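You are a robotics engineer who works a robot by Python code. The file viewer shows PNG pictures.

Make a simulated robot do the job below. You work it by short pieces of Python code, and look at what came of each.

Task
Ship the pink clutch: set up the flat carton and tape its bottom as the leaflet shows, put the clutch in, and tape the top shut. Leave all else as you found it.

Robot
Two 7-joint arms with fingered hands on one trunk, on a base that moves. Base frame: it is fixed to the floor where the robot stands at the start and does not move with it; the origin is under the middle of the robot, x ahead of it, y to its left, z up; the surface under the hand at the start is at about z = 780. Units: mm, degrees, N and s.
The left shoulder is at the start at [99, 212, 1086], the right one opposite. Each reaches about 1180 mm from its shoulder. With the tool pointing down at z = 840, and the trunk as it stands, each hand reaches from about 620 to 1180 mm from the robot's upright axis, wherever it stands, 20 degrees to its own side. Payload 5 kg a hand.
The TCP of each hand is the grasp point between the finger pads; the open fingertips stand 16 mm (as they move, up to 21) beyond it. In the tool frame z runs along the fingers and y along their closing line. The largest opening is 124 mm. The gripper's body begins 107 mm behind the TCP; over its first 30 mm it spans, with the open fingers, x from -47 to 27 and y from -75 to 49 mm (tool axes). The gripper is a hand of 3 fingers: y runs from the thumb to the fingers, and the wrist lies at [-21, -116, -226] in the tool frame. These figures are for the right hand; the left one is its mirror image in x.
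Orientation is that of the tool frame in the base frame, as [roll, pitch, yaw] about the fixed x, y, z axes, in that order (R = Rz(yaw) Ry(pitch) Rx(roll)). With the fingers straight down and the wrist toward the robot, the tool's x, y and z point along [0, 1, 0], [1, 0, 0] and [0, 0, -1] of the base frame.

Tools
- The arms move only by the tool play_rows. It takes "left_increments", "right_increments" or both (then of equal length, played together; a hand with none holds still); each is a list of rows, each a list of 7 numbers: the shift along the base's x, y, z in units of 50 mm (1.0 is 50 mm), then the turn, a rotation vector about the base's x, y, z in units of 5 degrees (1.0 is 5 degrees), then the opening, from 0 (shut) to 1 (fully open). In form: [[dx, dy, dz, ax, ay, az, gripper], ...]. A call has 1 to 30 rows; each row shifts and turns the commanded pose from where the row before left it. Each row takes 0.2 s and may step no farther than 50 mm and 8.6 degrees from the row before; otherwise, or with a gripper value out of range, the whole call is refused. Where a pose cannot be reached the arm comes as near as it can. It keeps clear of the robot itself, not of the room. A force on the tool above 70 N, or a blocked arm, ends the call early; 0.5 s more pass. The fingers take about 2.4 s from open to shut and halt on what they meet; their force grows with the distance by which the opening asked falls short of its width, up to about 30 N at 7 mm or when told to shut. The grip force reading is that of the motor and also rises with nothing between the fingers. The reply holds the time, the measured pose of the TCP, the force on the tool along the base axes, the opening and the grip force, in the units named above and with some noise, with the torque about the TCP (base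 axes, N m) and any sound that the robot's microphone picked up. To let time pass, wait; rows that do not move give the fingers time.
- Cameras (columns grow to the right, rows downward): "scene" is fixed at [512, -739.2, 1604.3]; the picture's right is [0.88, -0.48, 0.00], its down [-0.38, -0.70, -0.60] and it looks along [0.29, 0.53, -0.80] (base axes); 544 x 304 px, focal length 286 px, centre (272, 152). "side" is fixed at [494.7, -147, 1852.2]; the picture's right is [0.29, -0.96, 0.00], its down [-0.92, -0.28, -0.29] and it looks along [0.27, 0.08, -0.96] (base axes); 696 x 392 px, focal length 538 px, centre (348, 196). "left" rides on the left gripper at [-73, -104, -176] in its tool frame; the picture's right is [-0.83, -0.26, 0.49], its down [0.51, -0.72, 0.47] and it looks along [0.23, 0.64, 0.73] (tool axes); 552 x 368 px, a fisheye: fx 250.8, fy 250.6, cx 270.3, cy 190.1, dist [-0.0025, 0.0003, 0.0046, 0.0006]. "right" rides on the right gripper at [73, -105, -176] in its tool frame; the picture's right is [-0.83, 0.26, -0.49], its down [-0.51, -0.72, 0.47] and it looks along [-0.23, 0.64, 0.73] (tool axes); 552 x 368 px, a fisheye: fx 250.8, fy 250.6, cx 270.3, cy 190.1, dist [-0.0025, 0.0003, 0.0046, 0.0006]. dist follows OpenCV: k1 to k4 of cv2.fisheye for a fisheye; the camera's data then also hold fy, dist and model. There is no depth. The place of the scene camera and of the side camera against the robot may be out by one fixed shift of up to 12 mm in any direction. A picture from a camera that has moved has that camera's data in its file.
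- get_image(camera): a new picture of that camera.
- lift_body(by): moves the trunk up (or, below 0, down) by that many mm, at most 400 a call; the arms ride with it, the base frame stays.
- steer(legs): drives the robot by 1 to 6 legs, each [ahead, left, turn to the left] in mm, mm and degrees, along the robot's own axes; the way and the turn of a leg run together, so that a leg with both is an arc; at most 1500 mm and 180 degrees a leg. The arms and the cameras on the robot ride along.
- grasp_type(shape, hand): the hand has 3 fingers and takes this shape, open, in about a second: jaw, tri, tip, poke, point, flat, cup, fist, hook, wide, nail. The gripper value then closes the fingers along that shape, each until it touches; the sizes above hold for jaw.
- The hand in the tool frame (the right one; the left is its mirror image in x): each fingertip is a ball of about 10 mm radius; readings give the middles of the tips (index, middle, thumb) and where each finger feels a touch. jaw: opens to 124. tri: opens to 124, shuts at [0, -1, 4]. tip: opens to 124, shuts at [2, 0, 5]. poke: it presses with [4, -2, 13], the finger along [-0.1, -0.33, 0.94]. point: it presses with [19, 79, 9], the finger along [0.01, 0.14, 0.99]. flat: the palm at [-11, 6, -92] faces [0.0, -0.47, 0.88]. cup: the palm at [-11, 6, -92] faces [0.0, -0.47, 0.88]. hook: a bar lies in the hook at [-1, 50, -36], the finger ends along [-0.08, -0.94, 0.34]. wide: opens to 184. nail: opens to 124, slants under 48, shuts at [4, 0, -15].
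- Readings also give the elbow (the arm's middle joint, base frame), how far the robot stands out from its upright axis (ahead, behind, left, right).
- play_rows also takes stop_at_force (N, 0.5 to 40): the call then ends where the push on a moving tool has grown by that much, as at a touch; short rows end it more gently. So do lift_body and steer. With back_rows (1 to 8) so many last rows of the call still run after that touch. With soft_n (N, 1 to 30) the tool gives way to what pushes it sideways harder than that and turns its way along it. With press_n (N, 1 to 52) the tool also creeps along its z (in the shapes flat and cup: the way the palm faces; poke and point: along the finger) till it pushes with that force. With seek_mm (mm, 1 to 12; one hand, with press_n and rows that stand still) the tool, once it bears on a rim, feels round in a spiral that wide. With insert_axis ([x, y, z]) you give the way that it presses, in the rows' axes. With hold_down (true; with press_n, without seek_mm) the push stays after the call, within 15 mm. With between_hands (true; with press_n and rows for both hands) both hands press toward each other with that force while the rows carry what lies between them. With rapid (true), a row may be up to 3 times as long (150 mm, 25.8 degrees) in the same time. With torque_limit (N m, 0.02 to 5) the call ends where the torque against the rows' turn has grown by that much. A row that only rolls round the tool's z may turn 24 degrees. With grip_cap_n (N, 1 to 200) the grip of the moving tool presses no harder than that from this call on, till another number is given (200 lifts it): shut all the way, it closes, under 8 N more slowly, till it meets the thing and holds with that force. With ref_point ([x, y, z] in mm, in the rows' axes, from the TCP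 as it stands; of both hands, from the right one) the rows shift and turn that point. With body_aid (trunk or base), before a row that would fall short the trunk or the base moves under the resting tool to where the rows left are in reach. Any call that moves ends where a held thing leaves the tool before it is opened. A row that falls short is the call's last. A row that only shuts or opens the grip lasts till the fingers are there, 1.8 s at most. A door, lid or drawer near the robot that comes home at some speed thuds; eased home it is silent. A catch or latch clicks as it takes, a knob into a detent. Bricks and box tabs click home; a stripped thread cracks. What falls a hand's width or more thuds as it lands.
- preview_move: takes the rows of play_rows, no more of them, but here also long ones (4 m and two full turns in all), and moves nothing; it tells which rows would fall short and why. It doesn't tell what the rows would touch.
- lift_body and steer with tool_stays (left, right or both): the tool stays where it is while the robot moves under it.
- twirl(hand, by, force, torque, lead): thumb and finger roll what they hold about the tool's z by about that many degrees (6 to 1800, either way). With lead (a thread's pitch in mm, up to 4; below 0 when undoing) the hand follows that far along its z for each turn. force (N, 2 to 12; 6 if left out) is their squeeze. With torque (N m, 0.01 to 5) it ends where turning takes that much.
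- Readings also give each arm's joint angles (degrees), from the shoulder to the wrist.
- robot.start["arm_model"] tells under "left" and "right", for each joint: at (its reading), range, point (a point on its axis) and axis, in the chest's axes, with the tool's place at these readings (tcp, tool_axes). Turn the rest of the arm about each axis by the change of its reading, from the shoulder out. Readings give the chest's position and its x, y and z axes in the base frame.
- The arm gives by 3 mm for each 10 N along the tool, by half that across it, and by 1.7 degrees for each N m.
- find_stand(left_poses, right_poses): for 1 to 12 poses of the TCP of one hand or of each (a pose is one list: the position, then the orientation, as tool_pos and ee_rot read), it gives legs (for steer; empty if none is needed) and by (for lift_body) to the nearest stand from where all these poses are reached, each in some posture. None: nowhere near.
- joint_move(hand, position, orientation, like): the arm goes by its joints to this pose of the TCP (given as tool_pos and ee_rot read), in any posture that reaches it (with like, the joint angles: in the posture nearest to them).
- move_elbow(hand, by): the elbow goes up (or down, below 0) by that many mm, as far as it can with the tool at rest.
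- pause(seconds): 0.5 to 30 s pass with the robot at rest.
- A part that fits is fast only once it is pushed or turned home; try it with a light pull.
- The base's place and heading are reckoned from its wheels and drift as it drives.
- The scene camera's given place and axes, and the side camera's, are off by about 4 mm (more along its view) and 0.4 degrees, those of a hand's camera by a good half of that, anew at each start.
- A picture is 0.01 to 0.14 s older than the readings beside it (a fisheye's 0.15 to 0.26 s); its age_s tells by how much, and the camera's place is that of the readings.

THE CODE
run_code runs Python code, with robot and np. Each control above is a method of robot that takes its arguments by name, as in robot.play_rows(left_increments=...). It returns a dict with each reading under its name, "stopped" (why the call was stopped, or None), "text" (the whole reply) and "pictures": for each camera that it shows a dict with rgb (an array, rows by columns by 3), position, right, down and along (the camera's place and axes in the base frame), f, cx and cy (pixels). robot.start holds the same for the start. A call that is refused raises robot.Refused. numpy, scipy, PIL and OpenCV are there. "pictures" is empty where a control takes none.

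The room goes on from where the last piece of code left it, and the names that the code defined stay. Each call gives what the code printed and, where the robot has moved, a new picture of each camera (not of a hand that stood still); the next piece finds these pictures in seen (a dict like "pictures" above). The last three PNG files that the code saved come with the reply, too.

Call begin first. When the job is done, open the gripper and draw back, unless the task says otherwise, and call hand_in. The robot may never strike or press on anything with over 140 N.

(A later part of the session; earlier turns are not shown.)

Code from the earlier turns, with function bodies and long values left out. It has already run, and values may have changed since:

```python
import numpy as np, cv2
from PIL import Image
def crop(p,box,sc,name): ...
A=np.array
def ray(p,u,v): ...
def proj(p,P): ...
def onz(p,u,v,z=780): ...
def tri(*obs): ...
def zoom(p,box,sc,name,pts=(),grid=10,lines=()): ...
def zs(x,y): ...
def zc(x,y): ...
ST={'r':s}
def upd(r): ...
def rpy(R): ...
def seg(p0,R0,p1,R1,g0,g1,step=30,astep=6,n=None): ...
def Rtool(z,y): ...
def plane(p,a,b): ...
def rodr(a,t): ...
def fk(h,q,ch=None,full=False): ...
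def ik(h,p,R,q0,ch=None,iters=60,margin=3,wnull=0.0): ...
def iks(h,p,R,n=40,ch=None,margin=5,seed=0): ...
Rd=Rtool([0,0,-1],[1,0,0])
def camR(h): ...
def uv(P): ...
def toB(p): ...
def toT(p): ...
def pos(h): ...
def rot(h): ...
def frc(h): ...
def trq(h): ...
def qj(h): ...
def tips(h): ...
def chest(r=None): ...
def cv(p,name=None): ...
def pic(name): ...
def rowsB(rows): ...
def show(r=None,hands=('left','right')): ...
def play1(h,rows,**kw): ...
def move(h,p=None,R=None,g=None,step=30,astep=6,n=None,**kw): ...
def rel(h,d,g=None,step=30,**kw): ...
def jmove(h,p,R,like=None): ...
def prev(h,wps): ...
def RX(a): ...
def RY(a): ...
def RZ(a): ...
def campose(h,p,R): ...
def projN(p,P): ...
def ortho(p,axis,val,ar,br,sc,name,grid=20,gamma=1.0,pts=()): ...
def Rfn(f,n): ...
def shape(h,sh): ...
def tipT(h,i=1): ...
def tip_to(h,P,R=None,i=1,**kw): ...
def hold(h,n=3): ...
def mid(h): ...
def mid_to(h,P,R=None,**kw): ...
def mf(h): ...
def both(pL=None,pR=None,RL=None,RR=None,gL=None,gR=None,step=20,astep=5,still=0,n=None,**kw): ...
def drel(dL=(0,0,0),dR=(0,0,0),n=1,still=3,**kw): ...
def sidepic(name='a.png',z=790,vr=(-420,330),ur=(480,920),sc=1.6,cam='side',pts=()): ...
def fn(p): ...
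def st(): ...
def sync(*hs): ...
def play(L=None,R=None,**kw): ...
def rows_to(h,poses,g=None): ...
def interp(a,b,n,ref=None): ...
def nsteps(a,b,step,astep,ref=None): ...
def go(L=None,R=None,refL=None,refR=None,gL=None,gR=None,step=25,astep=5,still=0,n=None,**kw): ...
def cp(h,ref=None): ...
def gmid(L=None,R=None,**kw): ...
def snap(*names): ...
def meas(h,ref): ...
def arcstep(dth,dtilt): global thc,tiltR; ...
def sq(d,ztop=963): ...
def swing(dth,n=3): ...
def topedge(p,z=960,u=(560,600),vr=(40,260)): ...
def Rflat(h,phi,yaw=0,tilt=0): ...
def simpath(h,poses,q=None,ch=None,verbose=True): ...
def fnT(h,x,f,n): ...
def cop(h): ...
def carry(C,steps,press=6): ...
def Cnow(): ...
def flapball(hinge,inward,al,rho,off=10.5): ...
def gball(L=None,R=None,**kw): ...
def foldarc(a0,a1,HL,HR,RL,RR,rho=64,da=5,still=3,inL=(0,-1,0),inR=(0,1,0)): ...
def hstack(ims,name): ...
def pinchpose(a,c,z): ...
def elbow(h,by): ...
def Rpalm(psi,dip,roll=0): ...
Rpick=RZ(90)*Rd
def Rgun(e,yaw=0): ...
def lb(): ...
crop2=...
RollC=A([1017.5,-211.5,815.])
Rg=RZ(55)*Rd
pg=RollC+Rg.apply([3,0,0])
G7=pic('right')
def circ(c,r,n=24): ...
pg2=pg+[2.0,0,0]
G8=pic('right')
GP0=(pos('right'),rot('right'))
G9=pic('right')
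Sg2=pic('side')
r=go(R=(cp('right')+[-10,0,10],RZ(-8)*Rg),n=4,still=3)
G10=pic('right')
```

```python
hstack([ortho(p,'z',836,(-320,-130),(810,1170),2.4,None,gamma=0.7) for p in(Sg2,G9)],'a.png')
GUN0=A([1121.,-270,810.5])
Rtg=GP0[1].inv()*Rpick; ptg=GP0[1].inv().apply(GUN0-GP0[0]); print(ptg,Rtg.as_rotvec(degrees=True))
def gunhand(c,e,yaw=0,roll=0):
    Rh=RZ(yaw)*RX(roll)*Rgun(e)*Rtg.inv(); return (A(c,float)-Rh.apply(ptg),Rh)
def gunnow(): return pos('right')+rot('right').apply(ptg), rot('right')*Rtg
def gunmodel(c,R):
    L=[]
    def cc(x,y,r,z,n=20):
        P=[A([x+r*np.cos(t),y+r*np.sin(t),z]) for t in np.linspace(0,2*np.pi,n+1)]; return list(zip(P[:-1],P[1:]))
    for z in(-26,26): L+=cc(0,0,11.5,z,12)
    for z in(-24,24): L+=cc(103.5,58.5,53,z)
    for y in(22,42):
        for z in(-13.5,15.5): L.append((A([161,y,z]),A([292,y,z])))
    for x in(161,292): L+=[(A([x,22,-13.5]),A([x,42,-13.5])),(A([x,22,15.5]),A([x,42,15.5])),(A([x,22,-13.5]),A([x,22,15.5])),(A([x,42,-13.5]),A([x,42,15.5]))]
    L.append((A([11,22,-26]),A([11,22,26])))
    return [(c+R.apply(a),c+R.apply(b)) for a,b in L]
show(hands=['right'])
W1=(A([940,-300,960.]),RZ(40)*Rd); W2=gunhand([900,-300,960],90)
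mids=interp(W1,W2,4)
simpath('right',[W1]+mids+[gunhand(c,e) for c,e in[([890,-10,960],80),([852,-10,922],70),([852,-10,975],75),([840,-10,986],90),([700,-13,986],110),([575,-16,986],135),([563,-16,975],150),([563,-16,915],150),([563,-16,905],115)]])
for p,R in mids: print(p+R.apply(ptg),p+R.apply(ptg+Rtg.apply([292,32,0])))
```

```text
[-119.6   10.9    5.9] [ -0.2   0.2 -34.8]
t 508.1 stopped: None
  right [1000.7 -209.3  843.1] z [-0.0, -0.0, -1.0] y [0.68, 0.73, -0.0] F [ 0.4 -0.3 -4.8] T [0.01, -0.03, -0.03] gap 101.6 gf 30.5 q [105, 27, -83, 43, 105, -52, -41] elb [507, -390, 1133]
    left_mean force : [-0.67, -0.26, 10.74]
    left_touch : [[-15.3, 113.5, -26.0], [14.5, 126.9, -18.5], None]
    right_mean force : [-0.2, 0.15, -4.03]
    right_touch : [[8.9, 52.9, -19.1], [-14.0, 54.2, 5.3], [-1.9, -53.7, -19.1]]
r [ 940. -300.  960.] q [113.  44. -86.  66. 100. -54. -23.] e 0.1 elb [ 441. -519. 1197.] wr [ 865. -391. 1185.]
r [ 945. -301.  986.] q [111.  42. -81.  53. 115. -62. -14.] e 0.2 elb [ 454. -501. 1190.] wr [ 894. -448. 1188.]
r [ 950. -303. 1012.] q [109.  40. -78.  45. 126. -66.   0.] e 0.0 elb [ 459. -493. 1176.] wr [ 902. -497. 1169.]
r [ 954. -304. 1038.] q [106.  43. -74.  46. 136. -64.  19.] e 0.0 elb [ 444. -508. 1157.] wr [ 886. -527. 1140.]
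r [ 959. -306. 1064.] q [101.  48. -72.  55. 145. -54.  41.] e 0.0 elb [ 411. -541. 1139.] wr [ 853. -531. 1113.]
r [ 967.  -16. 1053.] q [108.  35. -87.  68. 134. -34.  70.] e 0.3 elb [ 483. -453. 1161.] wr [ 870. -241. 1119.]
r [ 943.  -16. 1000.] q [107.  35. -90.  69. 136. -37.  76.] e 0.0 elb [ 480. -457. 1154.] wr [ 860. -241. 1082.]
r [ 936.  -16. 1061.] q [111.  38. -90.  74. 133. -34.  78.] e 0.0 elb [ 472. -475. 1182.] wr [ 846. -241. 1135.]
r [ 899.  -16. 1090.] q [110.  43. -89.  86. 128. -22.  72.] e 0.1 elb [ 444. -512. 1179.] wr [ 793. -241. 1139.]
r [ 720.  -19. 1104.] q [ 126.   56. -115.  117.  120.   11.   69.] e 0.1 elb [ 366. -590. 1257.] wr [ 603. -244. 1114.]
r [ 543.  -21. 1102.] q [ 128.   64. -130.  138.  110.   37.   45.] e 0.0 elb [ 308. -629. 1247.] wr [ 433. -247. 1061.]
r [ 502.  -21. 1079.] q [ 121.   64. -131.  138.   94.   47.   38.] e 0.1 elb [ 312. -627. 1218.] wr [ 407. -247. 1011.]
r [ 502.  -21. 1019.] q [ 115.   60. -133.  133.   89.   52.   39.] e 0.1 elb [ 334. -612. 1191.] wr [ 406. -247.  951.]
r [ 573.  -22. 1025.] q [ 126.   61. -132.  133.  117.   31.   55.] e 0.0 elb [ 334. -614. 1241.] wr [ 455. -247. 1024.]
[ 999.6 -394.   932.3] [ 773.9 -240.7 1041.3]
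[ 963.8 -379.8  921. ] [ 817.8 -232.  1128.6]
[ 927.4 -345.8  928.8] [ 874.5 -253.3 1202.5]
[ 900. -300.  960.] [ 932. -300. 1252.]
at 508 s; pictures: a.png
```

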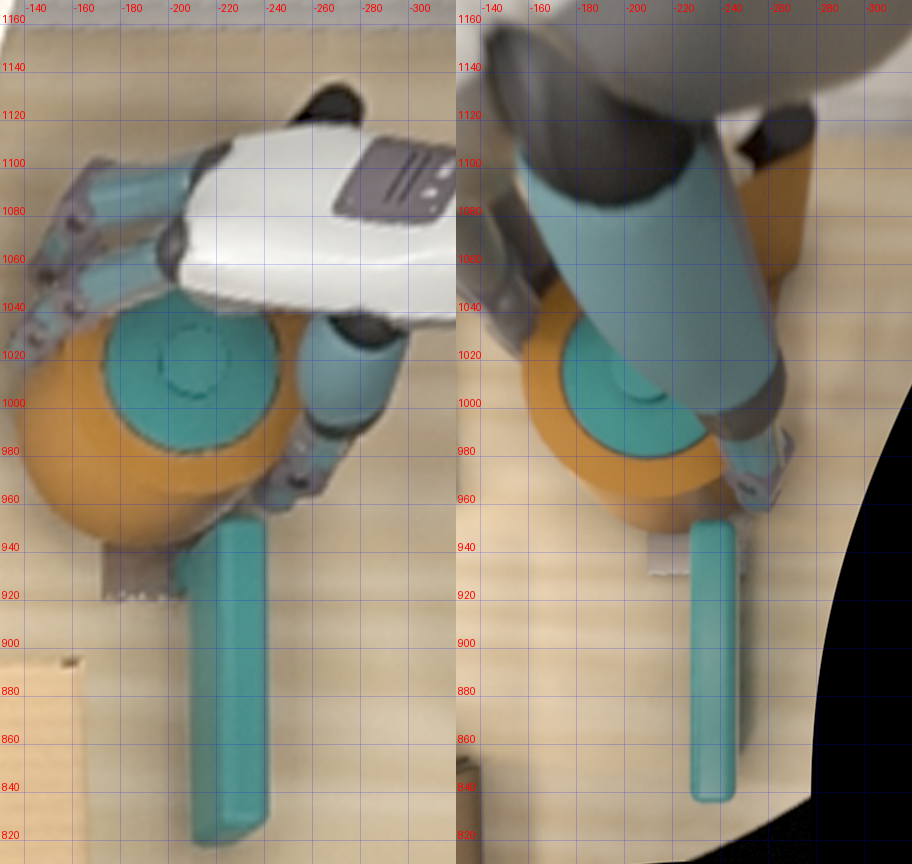

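```python
go(R=([985,-225,900],RZ(45)*Rd),step=15); go(R=W1,step=15,astep=3)
W2=gunhand([860,-300,950],90)
r=go(R=W2,step=15,astep=4,still=2); show(hands=['right'])
elbow('right',-160); show()
G11=pic('right'); zoom(G11,(20,140,420,368),4,'a.png',lines=gunmodel(*gunnow()))
```

```text
t 518.1 stopped: None
  right [ 919.5 -304.8 1054. ] z [-0.0, 1.0, 0.0] y [0.82, 0.0, -0.57] F [ 1.   0.1 -3.4] T [0.0, -0.05, -0.01] gap 101.7 gf 30.0 q [96, 53, -68, 65, 142, -51, 44] elb [376, -574, 1126]
    left_mean force : [-0.5, -0.31, 11.4]
    left_touch : [[-15.9, 111.1, -26.1], [14.2, 125.9, -18.3], None]
    right_mean force : [0.04, 0.36, -4.12]
    right_touch : [[8.5, 52.4, -18.7], [-13.7, 54.4, 5.1], [-1.7, -51.9, 3.2]]
t 520.5 stopped: None
  left [596.7  66.8 902.3] z [0.16, -0.41, -0.9] y [0.32, -0.84, 0.44] F [-0.  -0.1 12. ] T [-1.04, -0.41, 0.0] gap 0.1 gf 0.0 q [45, 39, -21, 123, 78, -61, -30] elb [215, 502, 876]
  right [ 919.1 -304.9 1053.7] z [-0.0, 1.0, 0.0] y [0.82, 0.01, -0.57] F [-0.6  0.5 -4.3] T [-0.04, -0.02, -0.01] gap 101.7 gf 29.7 q [74, 29, -3, 65, 87, -79, 58] elb [403, -440, 965]
    left_touch : [[-16.5, 112.7, -26.1], [14.8, 126.8, -18.4], None]
    right_touch : [[8.9, 51.7, -19.0], [-14.3, 54.3, 4.5], [-2.3, -53.1, 1.3]]
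at 520 s; pictures: scene, right, left, side, a.png
```

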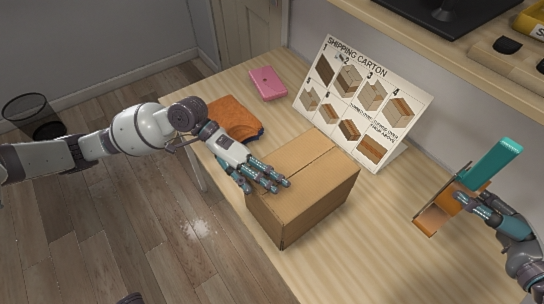

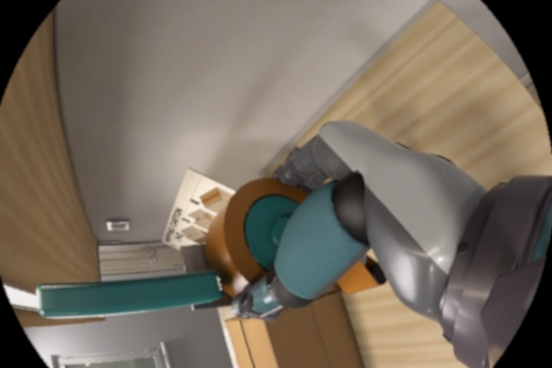

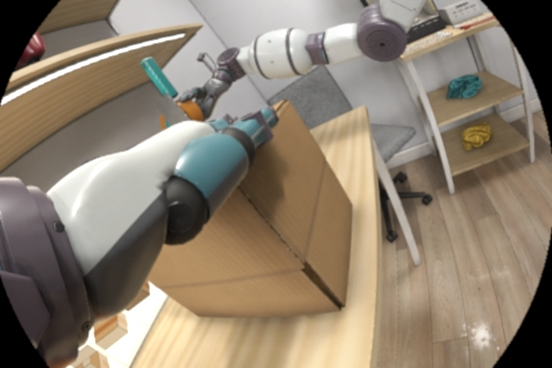

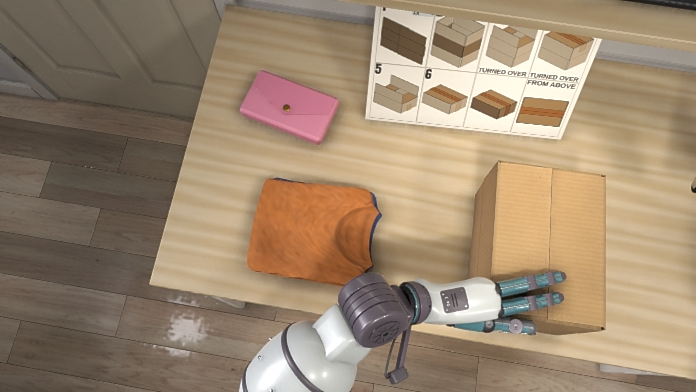

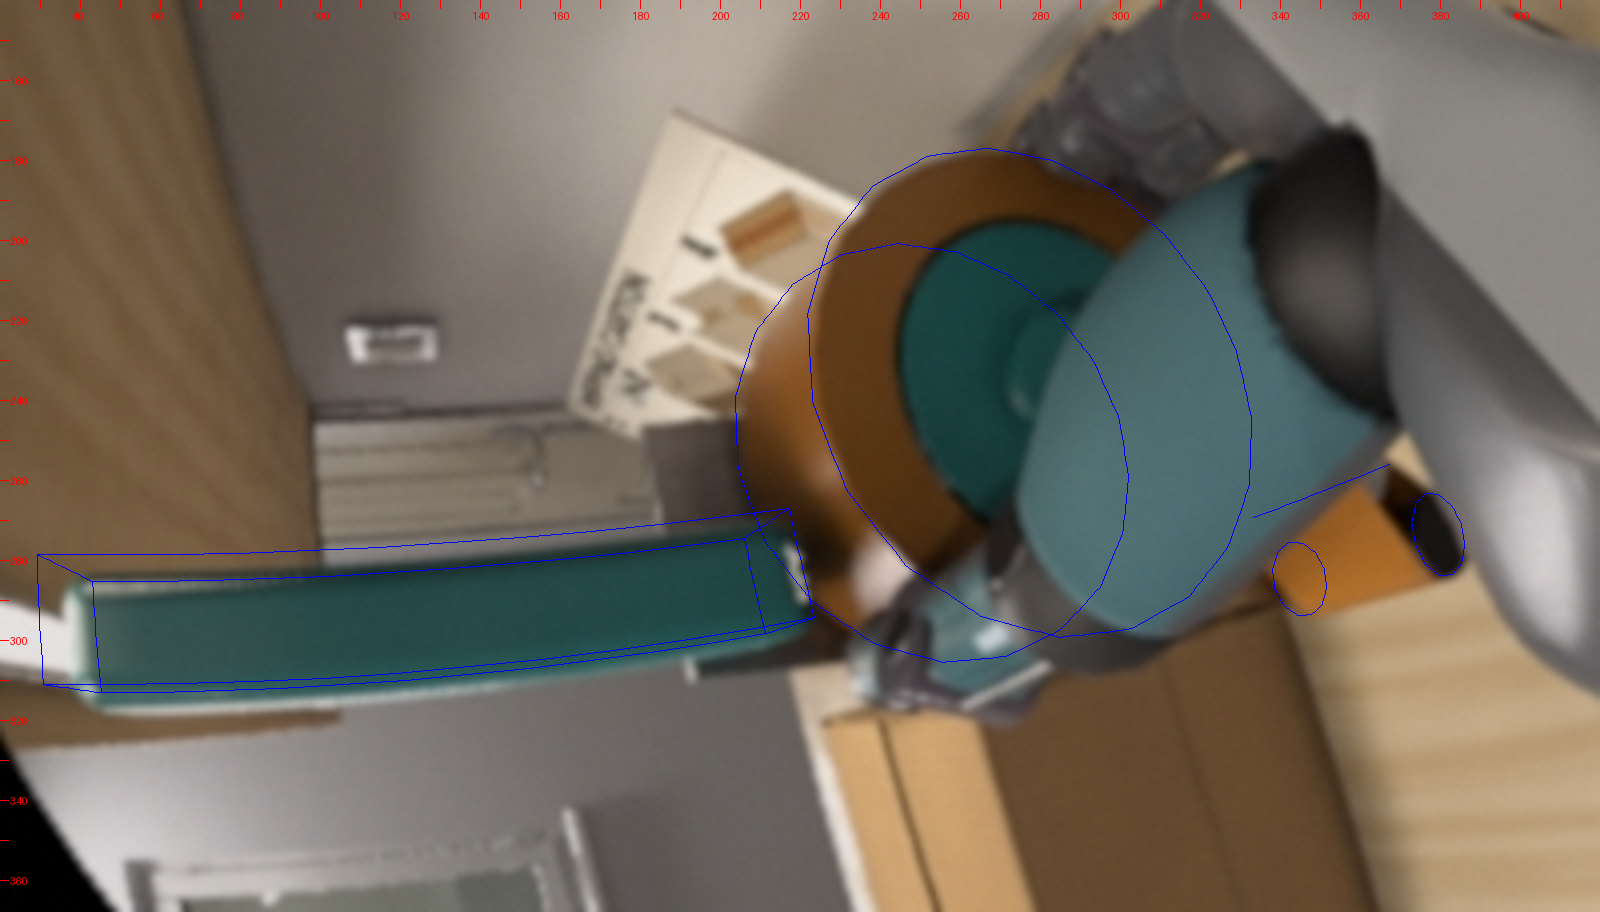

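```python
YAW=1.7
def ggo(c,e,step=15,astep=3,still=0,n=None,roll=0,**kw):
    p,R=gunhand(c,e,YAW,roll); return go(R=(A(c,float),R),refR=ptg,step=step,astep=astep,still=still,n=n,**kw)
W0=A([0,0,-4.15])
def gs():
    c,R=gunnow(); h=R.apply([1,0,0]); r=ST['r']
    F=mf('right')-W0; T=trq('right')-np.cross(c-pos('right'),F)/1000
    print('roller',c,'e',round(np.degrees(np.arctan2(h[2],h[0])),1),'F',F,'Troller',T.round(2).tolist(),'| L',mid('left'),mf('left'),'q',qj('right').round().astype(int).tolist(),r['stopped'] or '',{k:v for k,v in r.items() if 'sound' in k or 'hear' in k or 'mic' in k} or '')
    return F
def views(box_r=(230,170,430,368),model=True):
    d=snap('side','scene','right','left'); m=gunmodel(*gunnow()) if model else ()
    c=gunnow()[0]; ims=[]
    for n,w,sc in(('side',70,5),('scene',50,7)):
        x,y=proj(d[n],c).astype(int); zoom(d[n],(x-w,y-w,x+w,y+w),sc,'t.png',lines=m); ims.append(Image.open('t.png').copy())
    hstack(ims,'a.png'); zoom(d['right'],box_r,5,'b.png')
    import os; os.remove('t.png')
    return d
ggo([880,-200,935],80); ggo([872,-9,922],75,still=3); gs(); d=views()
```

```text
roller [871.8  -8.5 923.5] e 75.0 F [0.1 0.4 0.1] Troller [-0.08, -0.02, 0.03] | L [649.1 -26.7 979.8] [-0.6 -0.1 11.6] q [78, 13, -17, 66, 73, -73, 80]
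at 526 s; pictures: scene, right, left, side, a.png, b.png
```

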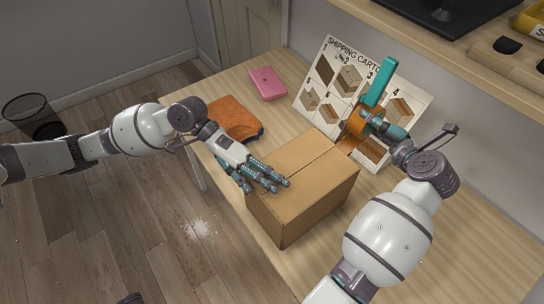

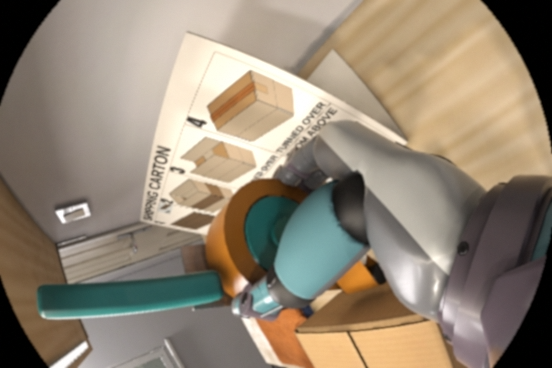

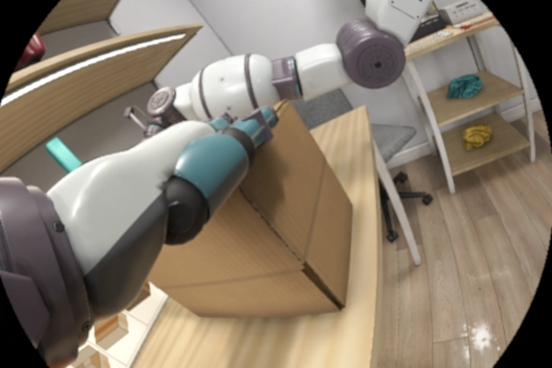

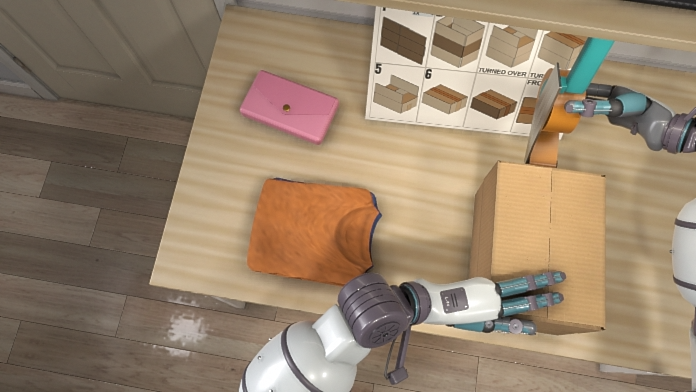

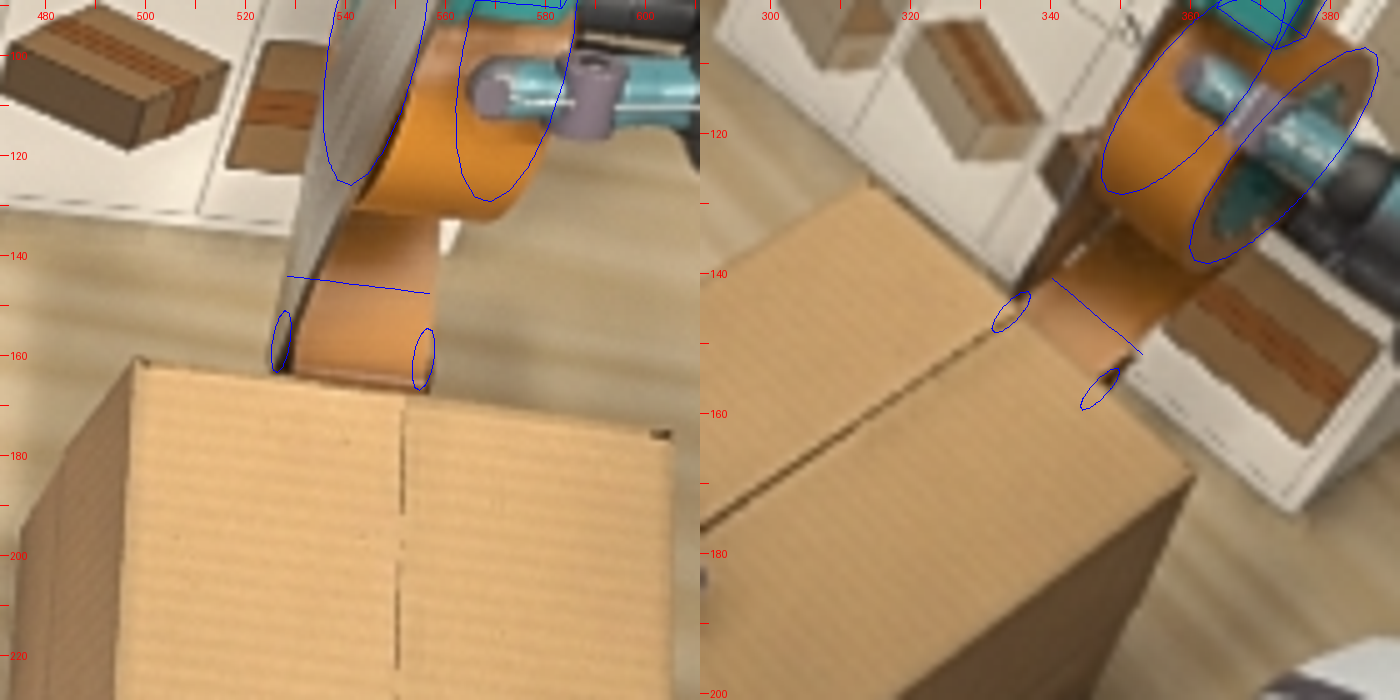

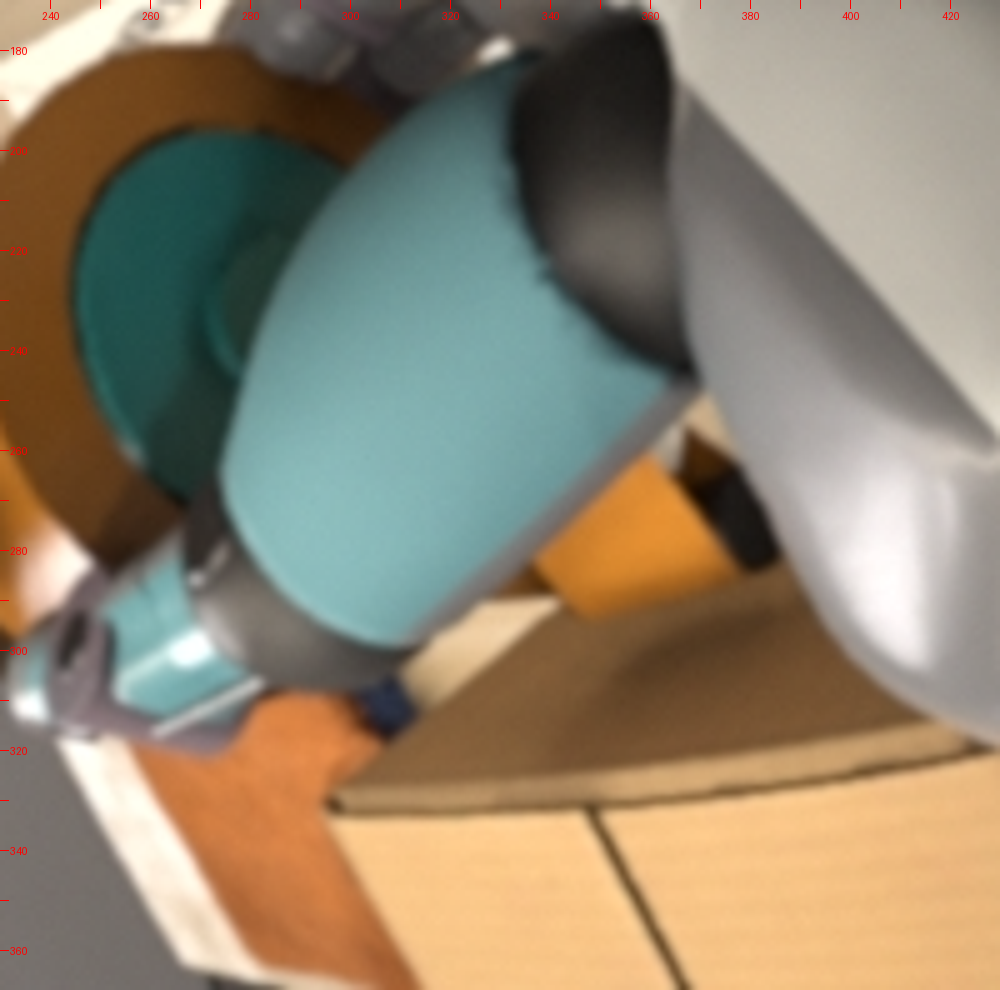

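```python
def seamv(u): return -9+(u-836)*np.tan(np.radians(YAW))+3
u=858
ggo([u,seamv(u),921],75,still=3); gs()
for i in range(14):
    u-=1.5; ggo([u,seamv(u),921],75,still=3); F=gs()
    if F[0]>4.5: break
d=views(); print(ST['r']['text'])
```

```text
roller [857.2  -5.1 921.3] e 75.0 F [-0.1 -0.2  0.5] Troller [-0.02, -0.15, -0.07] | L [649.3 -26.8 979.5] [ 0.1 -0.  11.4] q [76, 14, -18, 69, 73, -72, 82]  
roller [857.   -5.7 920.4] e 75.3 F [2.  0.  0.3] Troller [0.0, -0.06, 0.01] | L [649.5 -26.8 979.5] [-0.1 -0.5 11.7] q [76, 14, -18, 70, 73, -72, 82]  
roller [856.4  -5.  920.7] e 75.4 F [ 2.6  0.1 -0.1] Troller [-0.01, -0.03, 0.01] | L [649.6 -26.5 979.4] [-0.3 -0.6 11.6] q [76, 14, -18, 70, 73, -72, 82]  
roller [854.7  -4.9 918.7] e 75.7 F [ 5.1 -0.1  0.2] Troller [-0.02, -0.06, -0.04] | L [649.4 -26.8 979.5] [-0.9  0.2 11.6] q [75, 14, -18, 70, 73, -72, 82]  
clock: 530.0
left_tool_pos: [646.4, -346.8, 902.3]
left_ee_rot: [154.0, -0.1, 28.2]
left_force: [-1.9, -0.6, 11.8]
left_mean force: [-0.89, 0.13, 11.58]
left_torque: [-1.02, -0.62, -0.01]
left_finger_gap: 119.1
left_grip_force: 0.1
left_shape: flat
left_fingertips: [[-16.3, 118.5, -30.2], [15.2, 131.0, -23.4], [-52.1, 68.7, -57.7]]
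left_touch: [[-16.0, 114.0, -24.9], [14.5, 125.3, -18.9], -]
left_joint angles: [44.8, 38.7, -20.8, 122.9, 77.7, -60.7, -29.9]
left_elbow: [214.0, 37.2, 872.0]
right_tool_pos: [994.2, -377.7, 1005.3]
right_ee_rot: [-90.1, -40.9, 9.2]
right_force: [5.1, 0.3, -4.8]
right_mean force: [5.06, 0.53, -3.93]
right_torque: [0.03, -0.48, -0.05]
right_finger_gap: 102.9
right_grip_force: 30.1
right_shape: jaw
right_fingertips: [[9.3, 60.2, 6.0], [-14.6, 60.8, 5.5], [-1.2, -58.0, 4.0]]
right_touch: [[9.0, 53.1, -20.1], [-14.3, 53.5, 5.2], [-2.8, -52.1, 2.9]]
right_joint angles: [75.2, 13.7, -17.8, 70.3, 72.6, -71.7, 81.9]
right_elbow: [539.9, -740.6, 939.2]
right joints allow a turn about the tool's z of: [70.0, -120.0]
trunk travel left (down, up): [-424.0, 139.0]
robot x, y, heading: [65.0, -488.2, 7.3]
stands out: [1004.0, 262.0, 595.0, 394.0]
chest position: [118.8, -479.7, 1239.0]
chest axes: [[0.8762, 0.1124, -0.4687], [-0.1273, 0.9919, 0.0], [0.4648, 0.0597, 0.8834]]
at 530 s; pictures: scene, right, side, a.png, b.png
```

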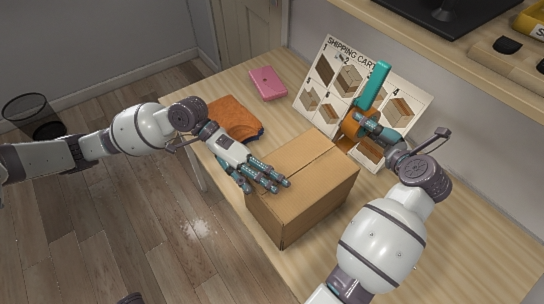

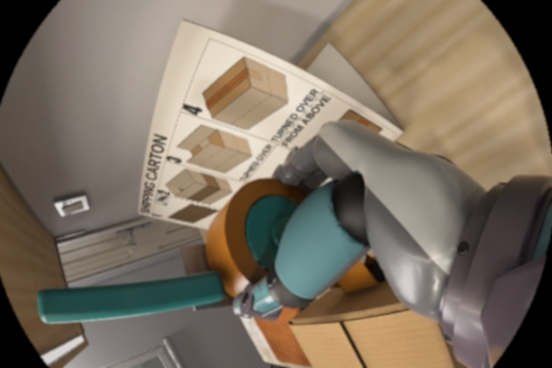

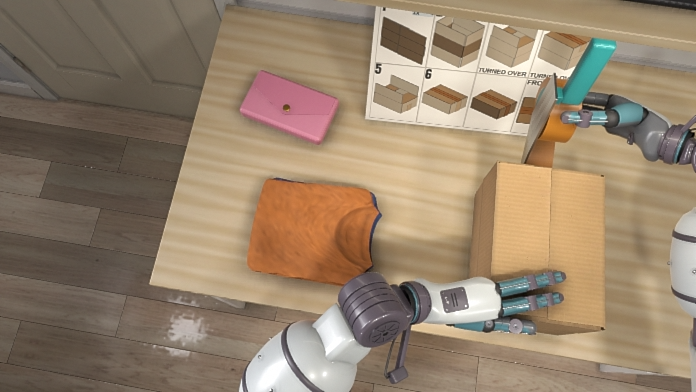

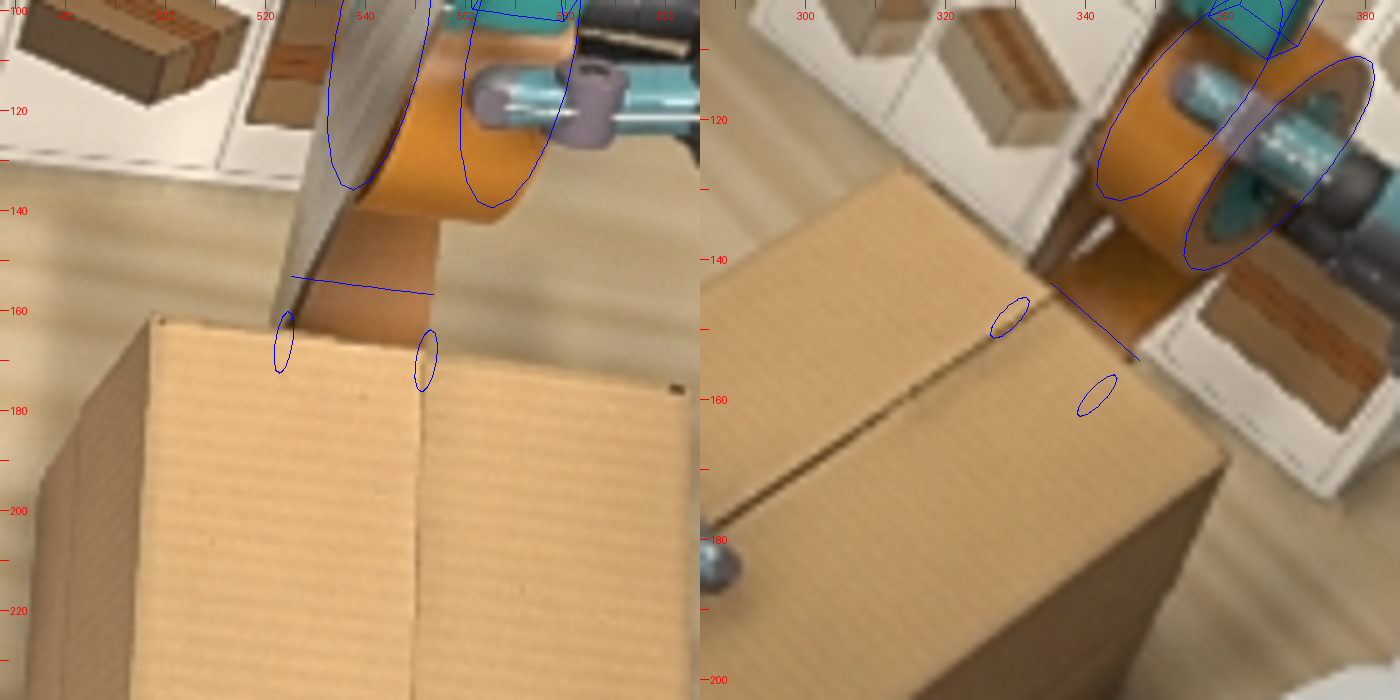

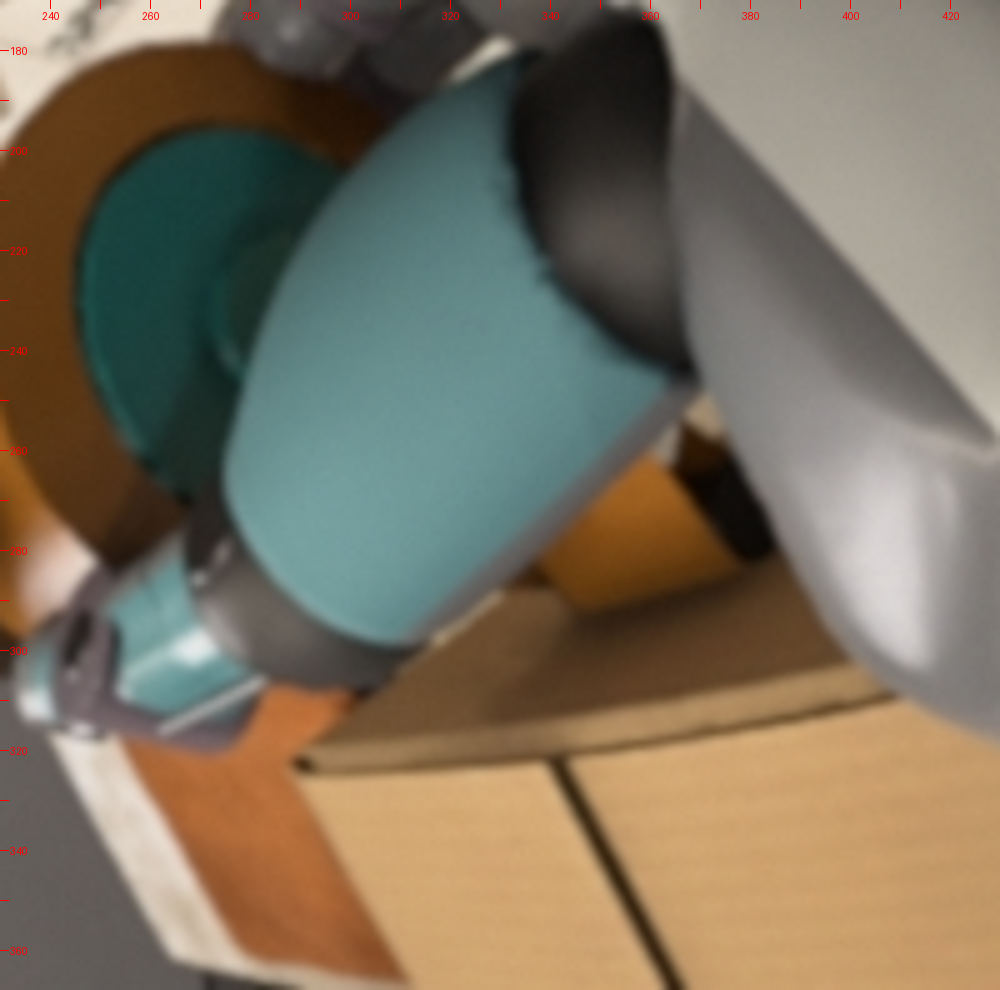

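```python
z=921
for i in range(5):
    z+=7; ggo([u,seamv(u),z],75,n=3,still=3); F=gs()
    if np.linalg.norm(F)>14: break
    u+=np.clip((F[0]-5)*0.4,-1,1)
d=views()
```

```text
roller [854.8  -3.2 925.6] e 75.8 F [ 4.4 -0.  -0.2] Troller [-0.01, -0.14, -0.05] | L [649.2 -26.7 979.5] [-1.2 -0.6 11.8] q [76, 14, -18, 71, 72, -72, 82]  
roller [854.5  -4.6 932. ] e 75.8 F [ 5.4 -0.2  0. ] Troller [0.01, -0.09, 0.02] | L [649.1 -27.  979.4] [-1.6 -0.3 11.2] q [76, 14, -18, 71, 73, -72, 83]  {'heard': 'rip'}
roller [855.7  -5.2 939.6] e 75.7 F [ 4.4  0.3 -0.2] Troller [-0.02, -0.16, 0.05] | L [649.2 -26.4 979.6] [-0.9  0.1 11.6] q [76, 14, -18, 71, 72, -73, 83]  
roller [854.1  -4.3 944.7] e 75.7 F [ 4.5  0.8 -0.4] Troller [-0.06, -0.06, 0.03] | L [649.  -27.1 979.2] [-0.9 -0.2 11.2] q [77, 14, -18, 72, 72, -73, 84]  {'heard': 'rip'}
roller [855.1  -4.  952.9] e 75.8 F [ 4.8  0.5 -0.3] Troller [-0.07, -0.06, 0.04] | L [649.  -27.2 979.4] [-1.  -0.  11.8] q [77, 14, -18, 72, 72, -73, 84]
at 538 s; pictures: scene, right, side, a.png, b.png
```

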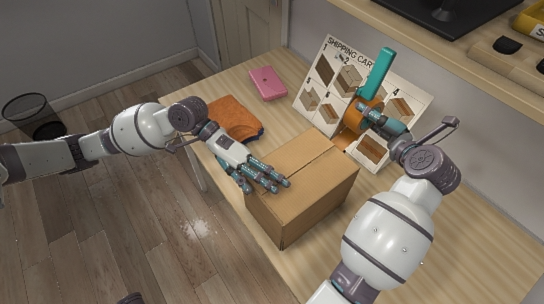

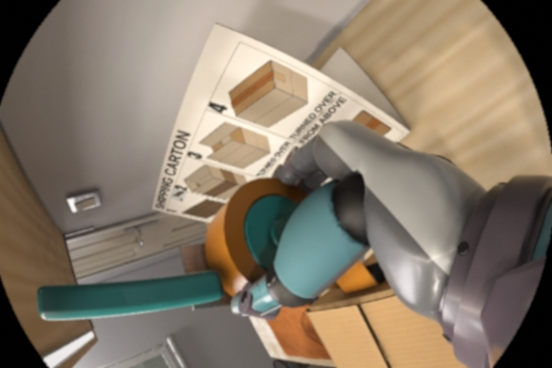

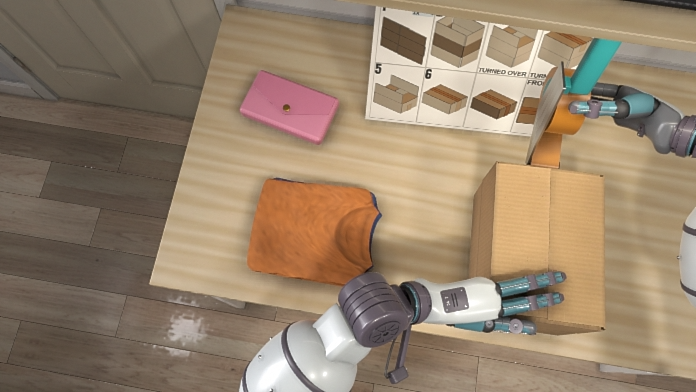

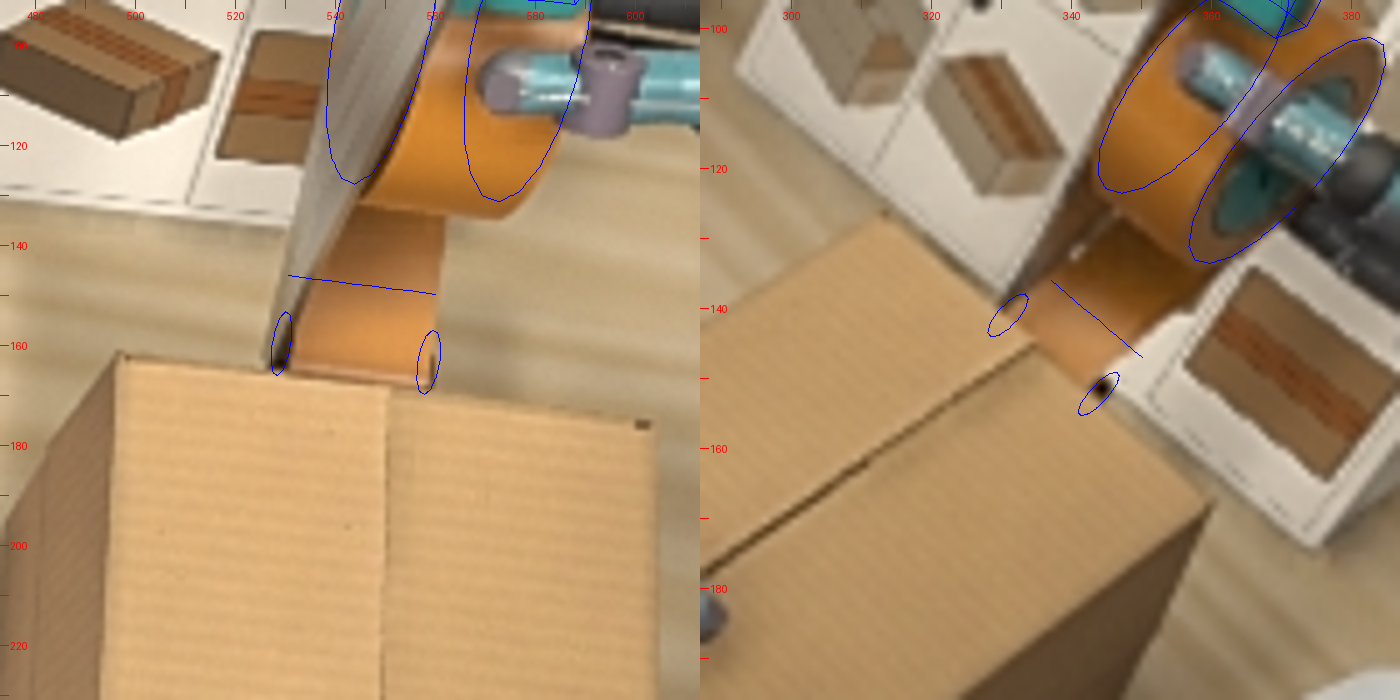

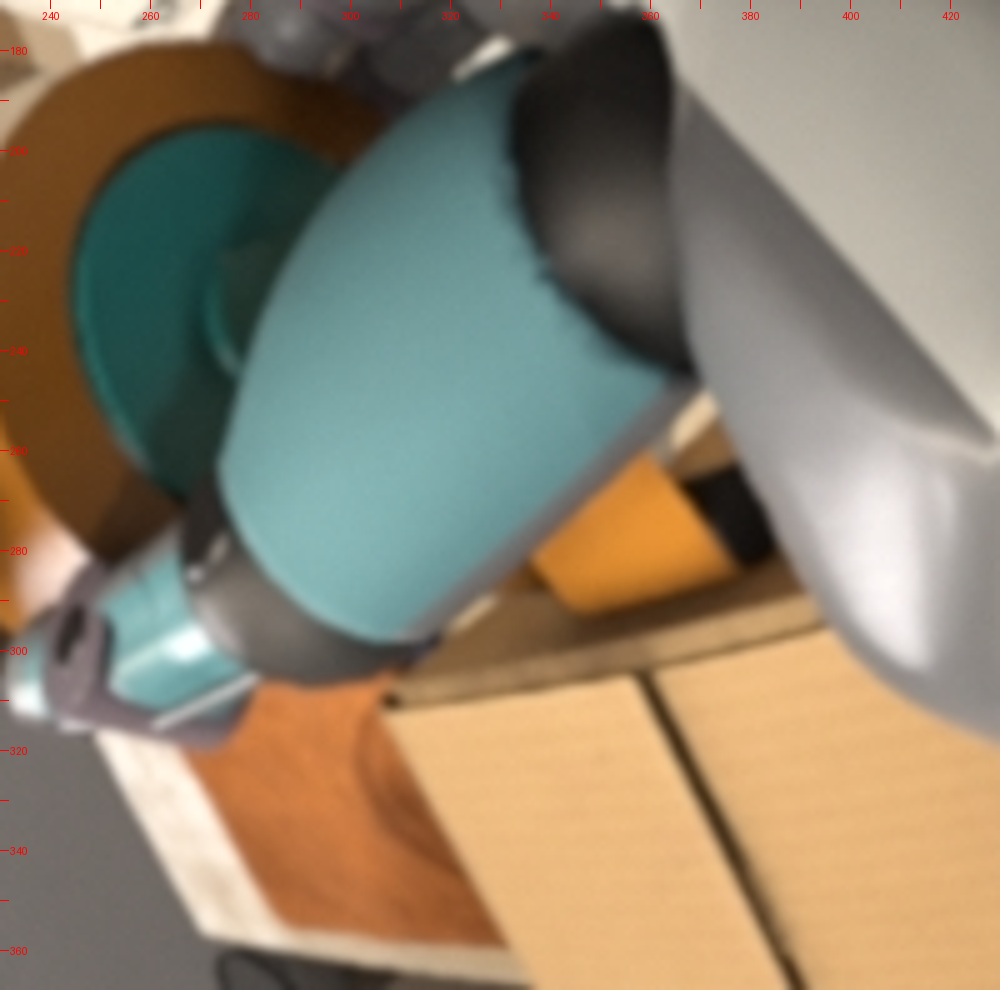

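```python
GS=dict(u=u,z=z,e=75.,ang=0.)
def follow(ds,de=0,F0=4.5,n=2,amin=-20,amax=200,turn=0):
    F=mf('right')-W0; f=A([F[0],F[2]]); m=np.linalg.norm(f)
    if m>1.5: GS['ang']=float(np.clip(np.degrees(np.arctan2(f[1],f[0]))%360 if np.degrees(np.arctan2(f[1],f[0]))<-90 else np.degrees(np.arctan2(f[1],f[0])),amin,amax))
    else: GS['ang']+=15
    a=np.radians(GS['ang']+turn); nn=A([np.cos(a),np.sin(a)]); t=A([-nn[1],nn[0]])
    d=ds*t+np.clip((m-F0)*0.5,-2,2)*nn
    GS['u']+=d[0]; GS['z']+=d[1]; GS['e']+=de
    ggo([GS['u'],seamv(GS['u']),GS['z']],GS['e'],n=n,still=3); print(f"ang {GS['ang']:.0f}",end=' '); return gs()
for i in range(22):
    F=follow(3 if i>0 else 8,de=1.0 if GS['z']>965 and GS['e']<92 else 0,amax=95)
    if np.linalg.norm(F)>12 or GS['u']<822: break
d=views()
```

```text
ang -3 roller [855.4  -4.1 962.9] e 75.7 F [ 4.6  0.  -0.2] Troller [-0.04, -0.1, -0.02] | L [649.  -26.7 979.8] [-1.3 -0.2 12. ] q [78, 14, -18, 72, 72, -74, 85]  {'heard': 'rip'}
ang -3 roller [855.   -4.2 963.7] e 75.7 F [ 4.4  0.2 -0.1] Troller [-0.0, 0.02, 0.01] | L [647.9 -26.4 980.8] [-1.2  0.3 12. ] q [78, 14, -18, 72, 72, -74, 85]  
ang -2 roller [855.4  -4.3 968. ] e 76.4 F [ 3.5 -0.1 -0.2] Troller [0.03, 0.05, 0.0] | L [649.9 -25.8 976.5] [-0.7 -0.  11.2] q [78, 14, -18, 73, 72, -74, 85]  
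ang -4 roller [854.6  -4.8 971.6] e 77.4 F [ 3.8  0.3 -0. ] Troller [-0.05, -0.06, 0.04] | L [650.7 -26.7 979.8] [-1.  -0.1 10.5] q [77, 14, -17, 74, 72, -73, 85]  
ang -0 roller [855.   -5.3 974.2] e 78.3 F [ 3.3  0.1 -0.5] Troller [-0.09, -0.02, -0.02] | L [650.9 -27.  979.7] [-0.3 -0.1 11.5] q [77, 14, -17, 74, 72, -73, 85]  
ang -8 roller [854.3  -2.9 976.6] e 79.4 F [ 3.7 -0.3 -0.4] Troller [-0.03, -0.1, 0.02] | L [650.4 -26.9 980. ] [-1.2  0.7 11.5] q [77, 14, -17, 75, 72, -73, 85]  
ang -6 roller [851.2  -3.9 982.3] e 79.7 F [ 1.2 -0.1  1.8] Troller [-0.03, -0.02, 0.01] | L [650.6 -27.2 979.5] [-0.1 -0.3 11. ] q [77, 14, -17, 76, 72, -73, 85]  {'heard': 'rip'}
ang 57 roller [849.5  -3.4 985.7] e 80.7 F [2.4 0.2 4.2] Troller [-0.09, -0.07, 0.02] | L [650.9 -27.  979.6] [-0.2 -0.3 11.7] q [76, 15, -17, 77, 72, -72, 85]  
ang 60 roller [847.5  -2.2 987.3] e 81.8 F [3.5 0.1 3.3] Troller [-0.09, 0.04, 0.02] | L [651.1 -27.2 979.2] [ 0.1 -0.7 10.8] q [76, 15, -17, 78, 71, -72, 85]  
ang 43 roller [846.2  -2.9 987.7] e 83.1 F [3.6 0.7 2.5] Troller [-0.07, -0.13, 0.02] | L [651.  -27.1 979.7] [ 0.4 -1.2 11.6] q [75, 15, -16, 79, 71, -71, 84]  
ang 35 roller [843.8  -4.1 987.2] e 84.4 F [5.2 0.2 1.1] Troller [-0.02, -0.14, 0.01] | L [650.7 -27.2 979.6] [-0.3 -0.  11.8] q [75, 15, -16, 80, 71, -71, 84]  
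ang 12 roller [842.4  -4.  993.8] e 84.6 F [1.1 0.2 2.3] Troller [-0.01, 0.02, -0.04] | L [650.8 -27.4 978.8] [ 0.1 -0.7 10.6] q [75, 15, -16, 81, 71, -71, 84]  
ang 66 roller [837.   -3.6 993.8] e 85.1 F [0.8 0.1 4.3] Troller [-0.02, 0.02, -0.03] | L [650.5 -27.  979.9] [ 0.2 -0.6 11. ] q [74, 15, -16, 82, 72, -71, 84]  
ang 80 roller [835.4  -4.9 993.4] e 86.4 F [-0.2  0.2  3.6] Troller [-0.03, -0.0, 0.05] | L [650.9 -27.3 979.1] [-0.1 -0.4 11. ] q [74, 16, -16, 83, 71, -70, 83]  
ang 94 roller [832.8  -4.  994.2] e 87.3 F [-0.4 -0.   4.6] Troller [-0.04, -0.08, 0.03] | L [650.7 -26.9 979.5] [ 0.6 -0.3 11.1] q [73, 16, -16, 84, 71, -70, 83]  
ang 95 roller [829.8  -4.5 992.7] e 88.3 F [0.2 0.3 3.3] Troller [-0.02, -0.0, 0.01] | L [650.9 -27.1 979.5] [ 0.6 -0.  10.8] q [72, 16, -16, 85, 71, -70, 83]  
ang 87 roller [827.4  -4.5 992.4] e 89.5 F [0.3 0.3 4.8] Troller [-0.06, -0.01, -0.01] | L [650.8 -26.9 979.6] [ 0.4 -0.2 10.9] q [72, 16, -15, 86, 71, -69, 82]  
ang 87 roller [823.7  -6.  992.8] e 90.6 F [-0.3  0.4  3. ] Troller [-0.07, -0.06, -0.01] | L [650.8 -26.8 979.2] [ 0.6 -0.3 10.9] q [71, 16, -15, 88, 71, -69, 82]  
ang 95 roller [820.3  -4.9 991.8] e 91.3 F [0.6 0.1 5.4] Troller [-0.02, -0.05, 0.08] | L [650.9 -27.1 979.2] [ 0.  -0.2 10.7] q [70, 16, -15, 89, 71, -68, 82]  
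ang 84 roller [817.7  -3.3 991.6] e 91.3 F [0.8 0.  5.5] Troller [-0.09, -0.0, 0.02] | L [650.8 -27.  979.8] [ 0.4 -0.5 10.9] q [70, 16, -15, 89, 70, -68, 82]
at 565 s; pictures: scene, right, left, side, a.png, b.png
```

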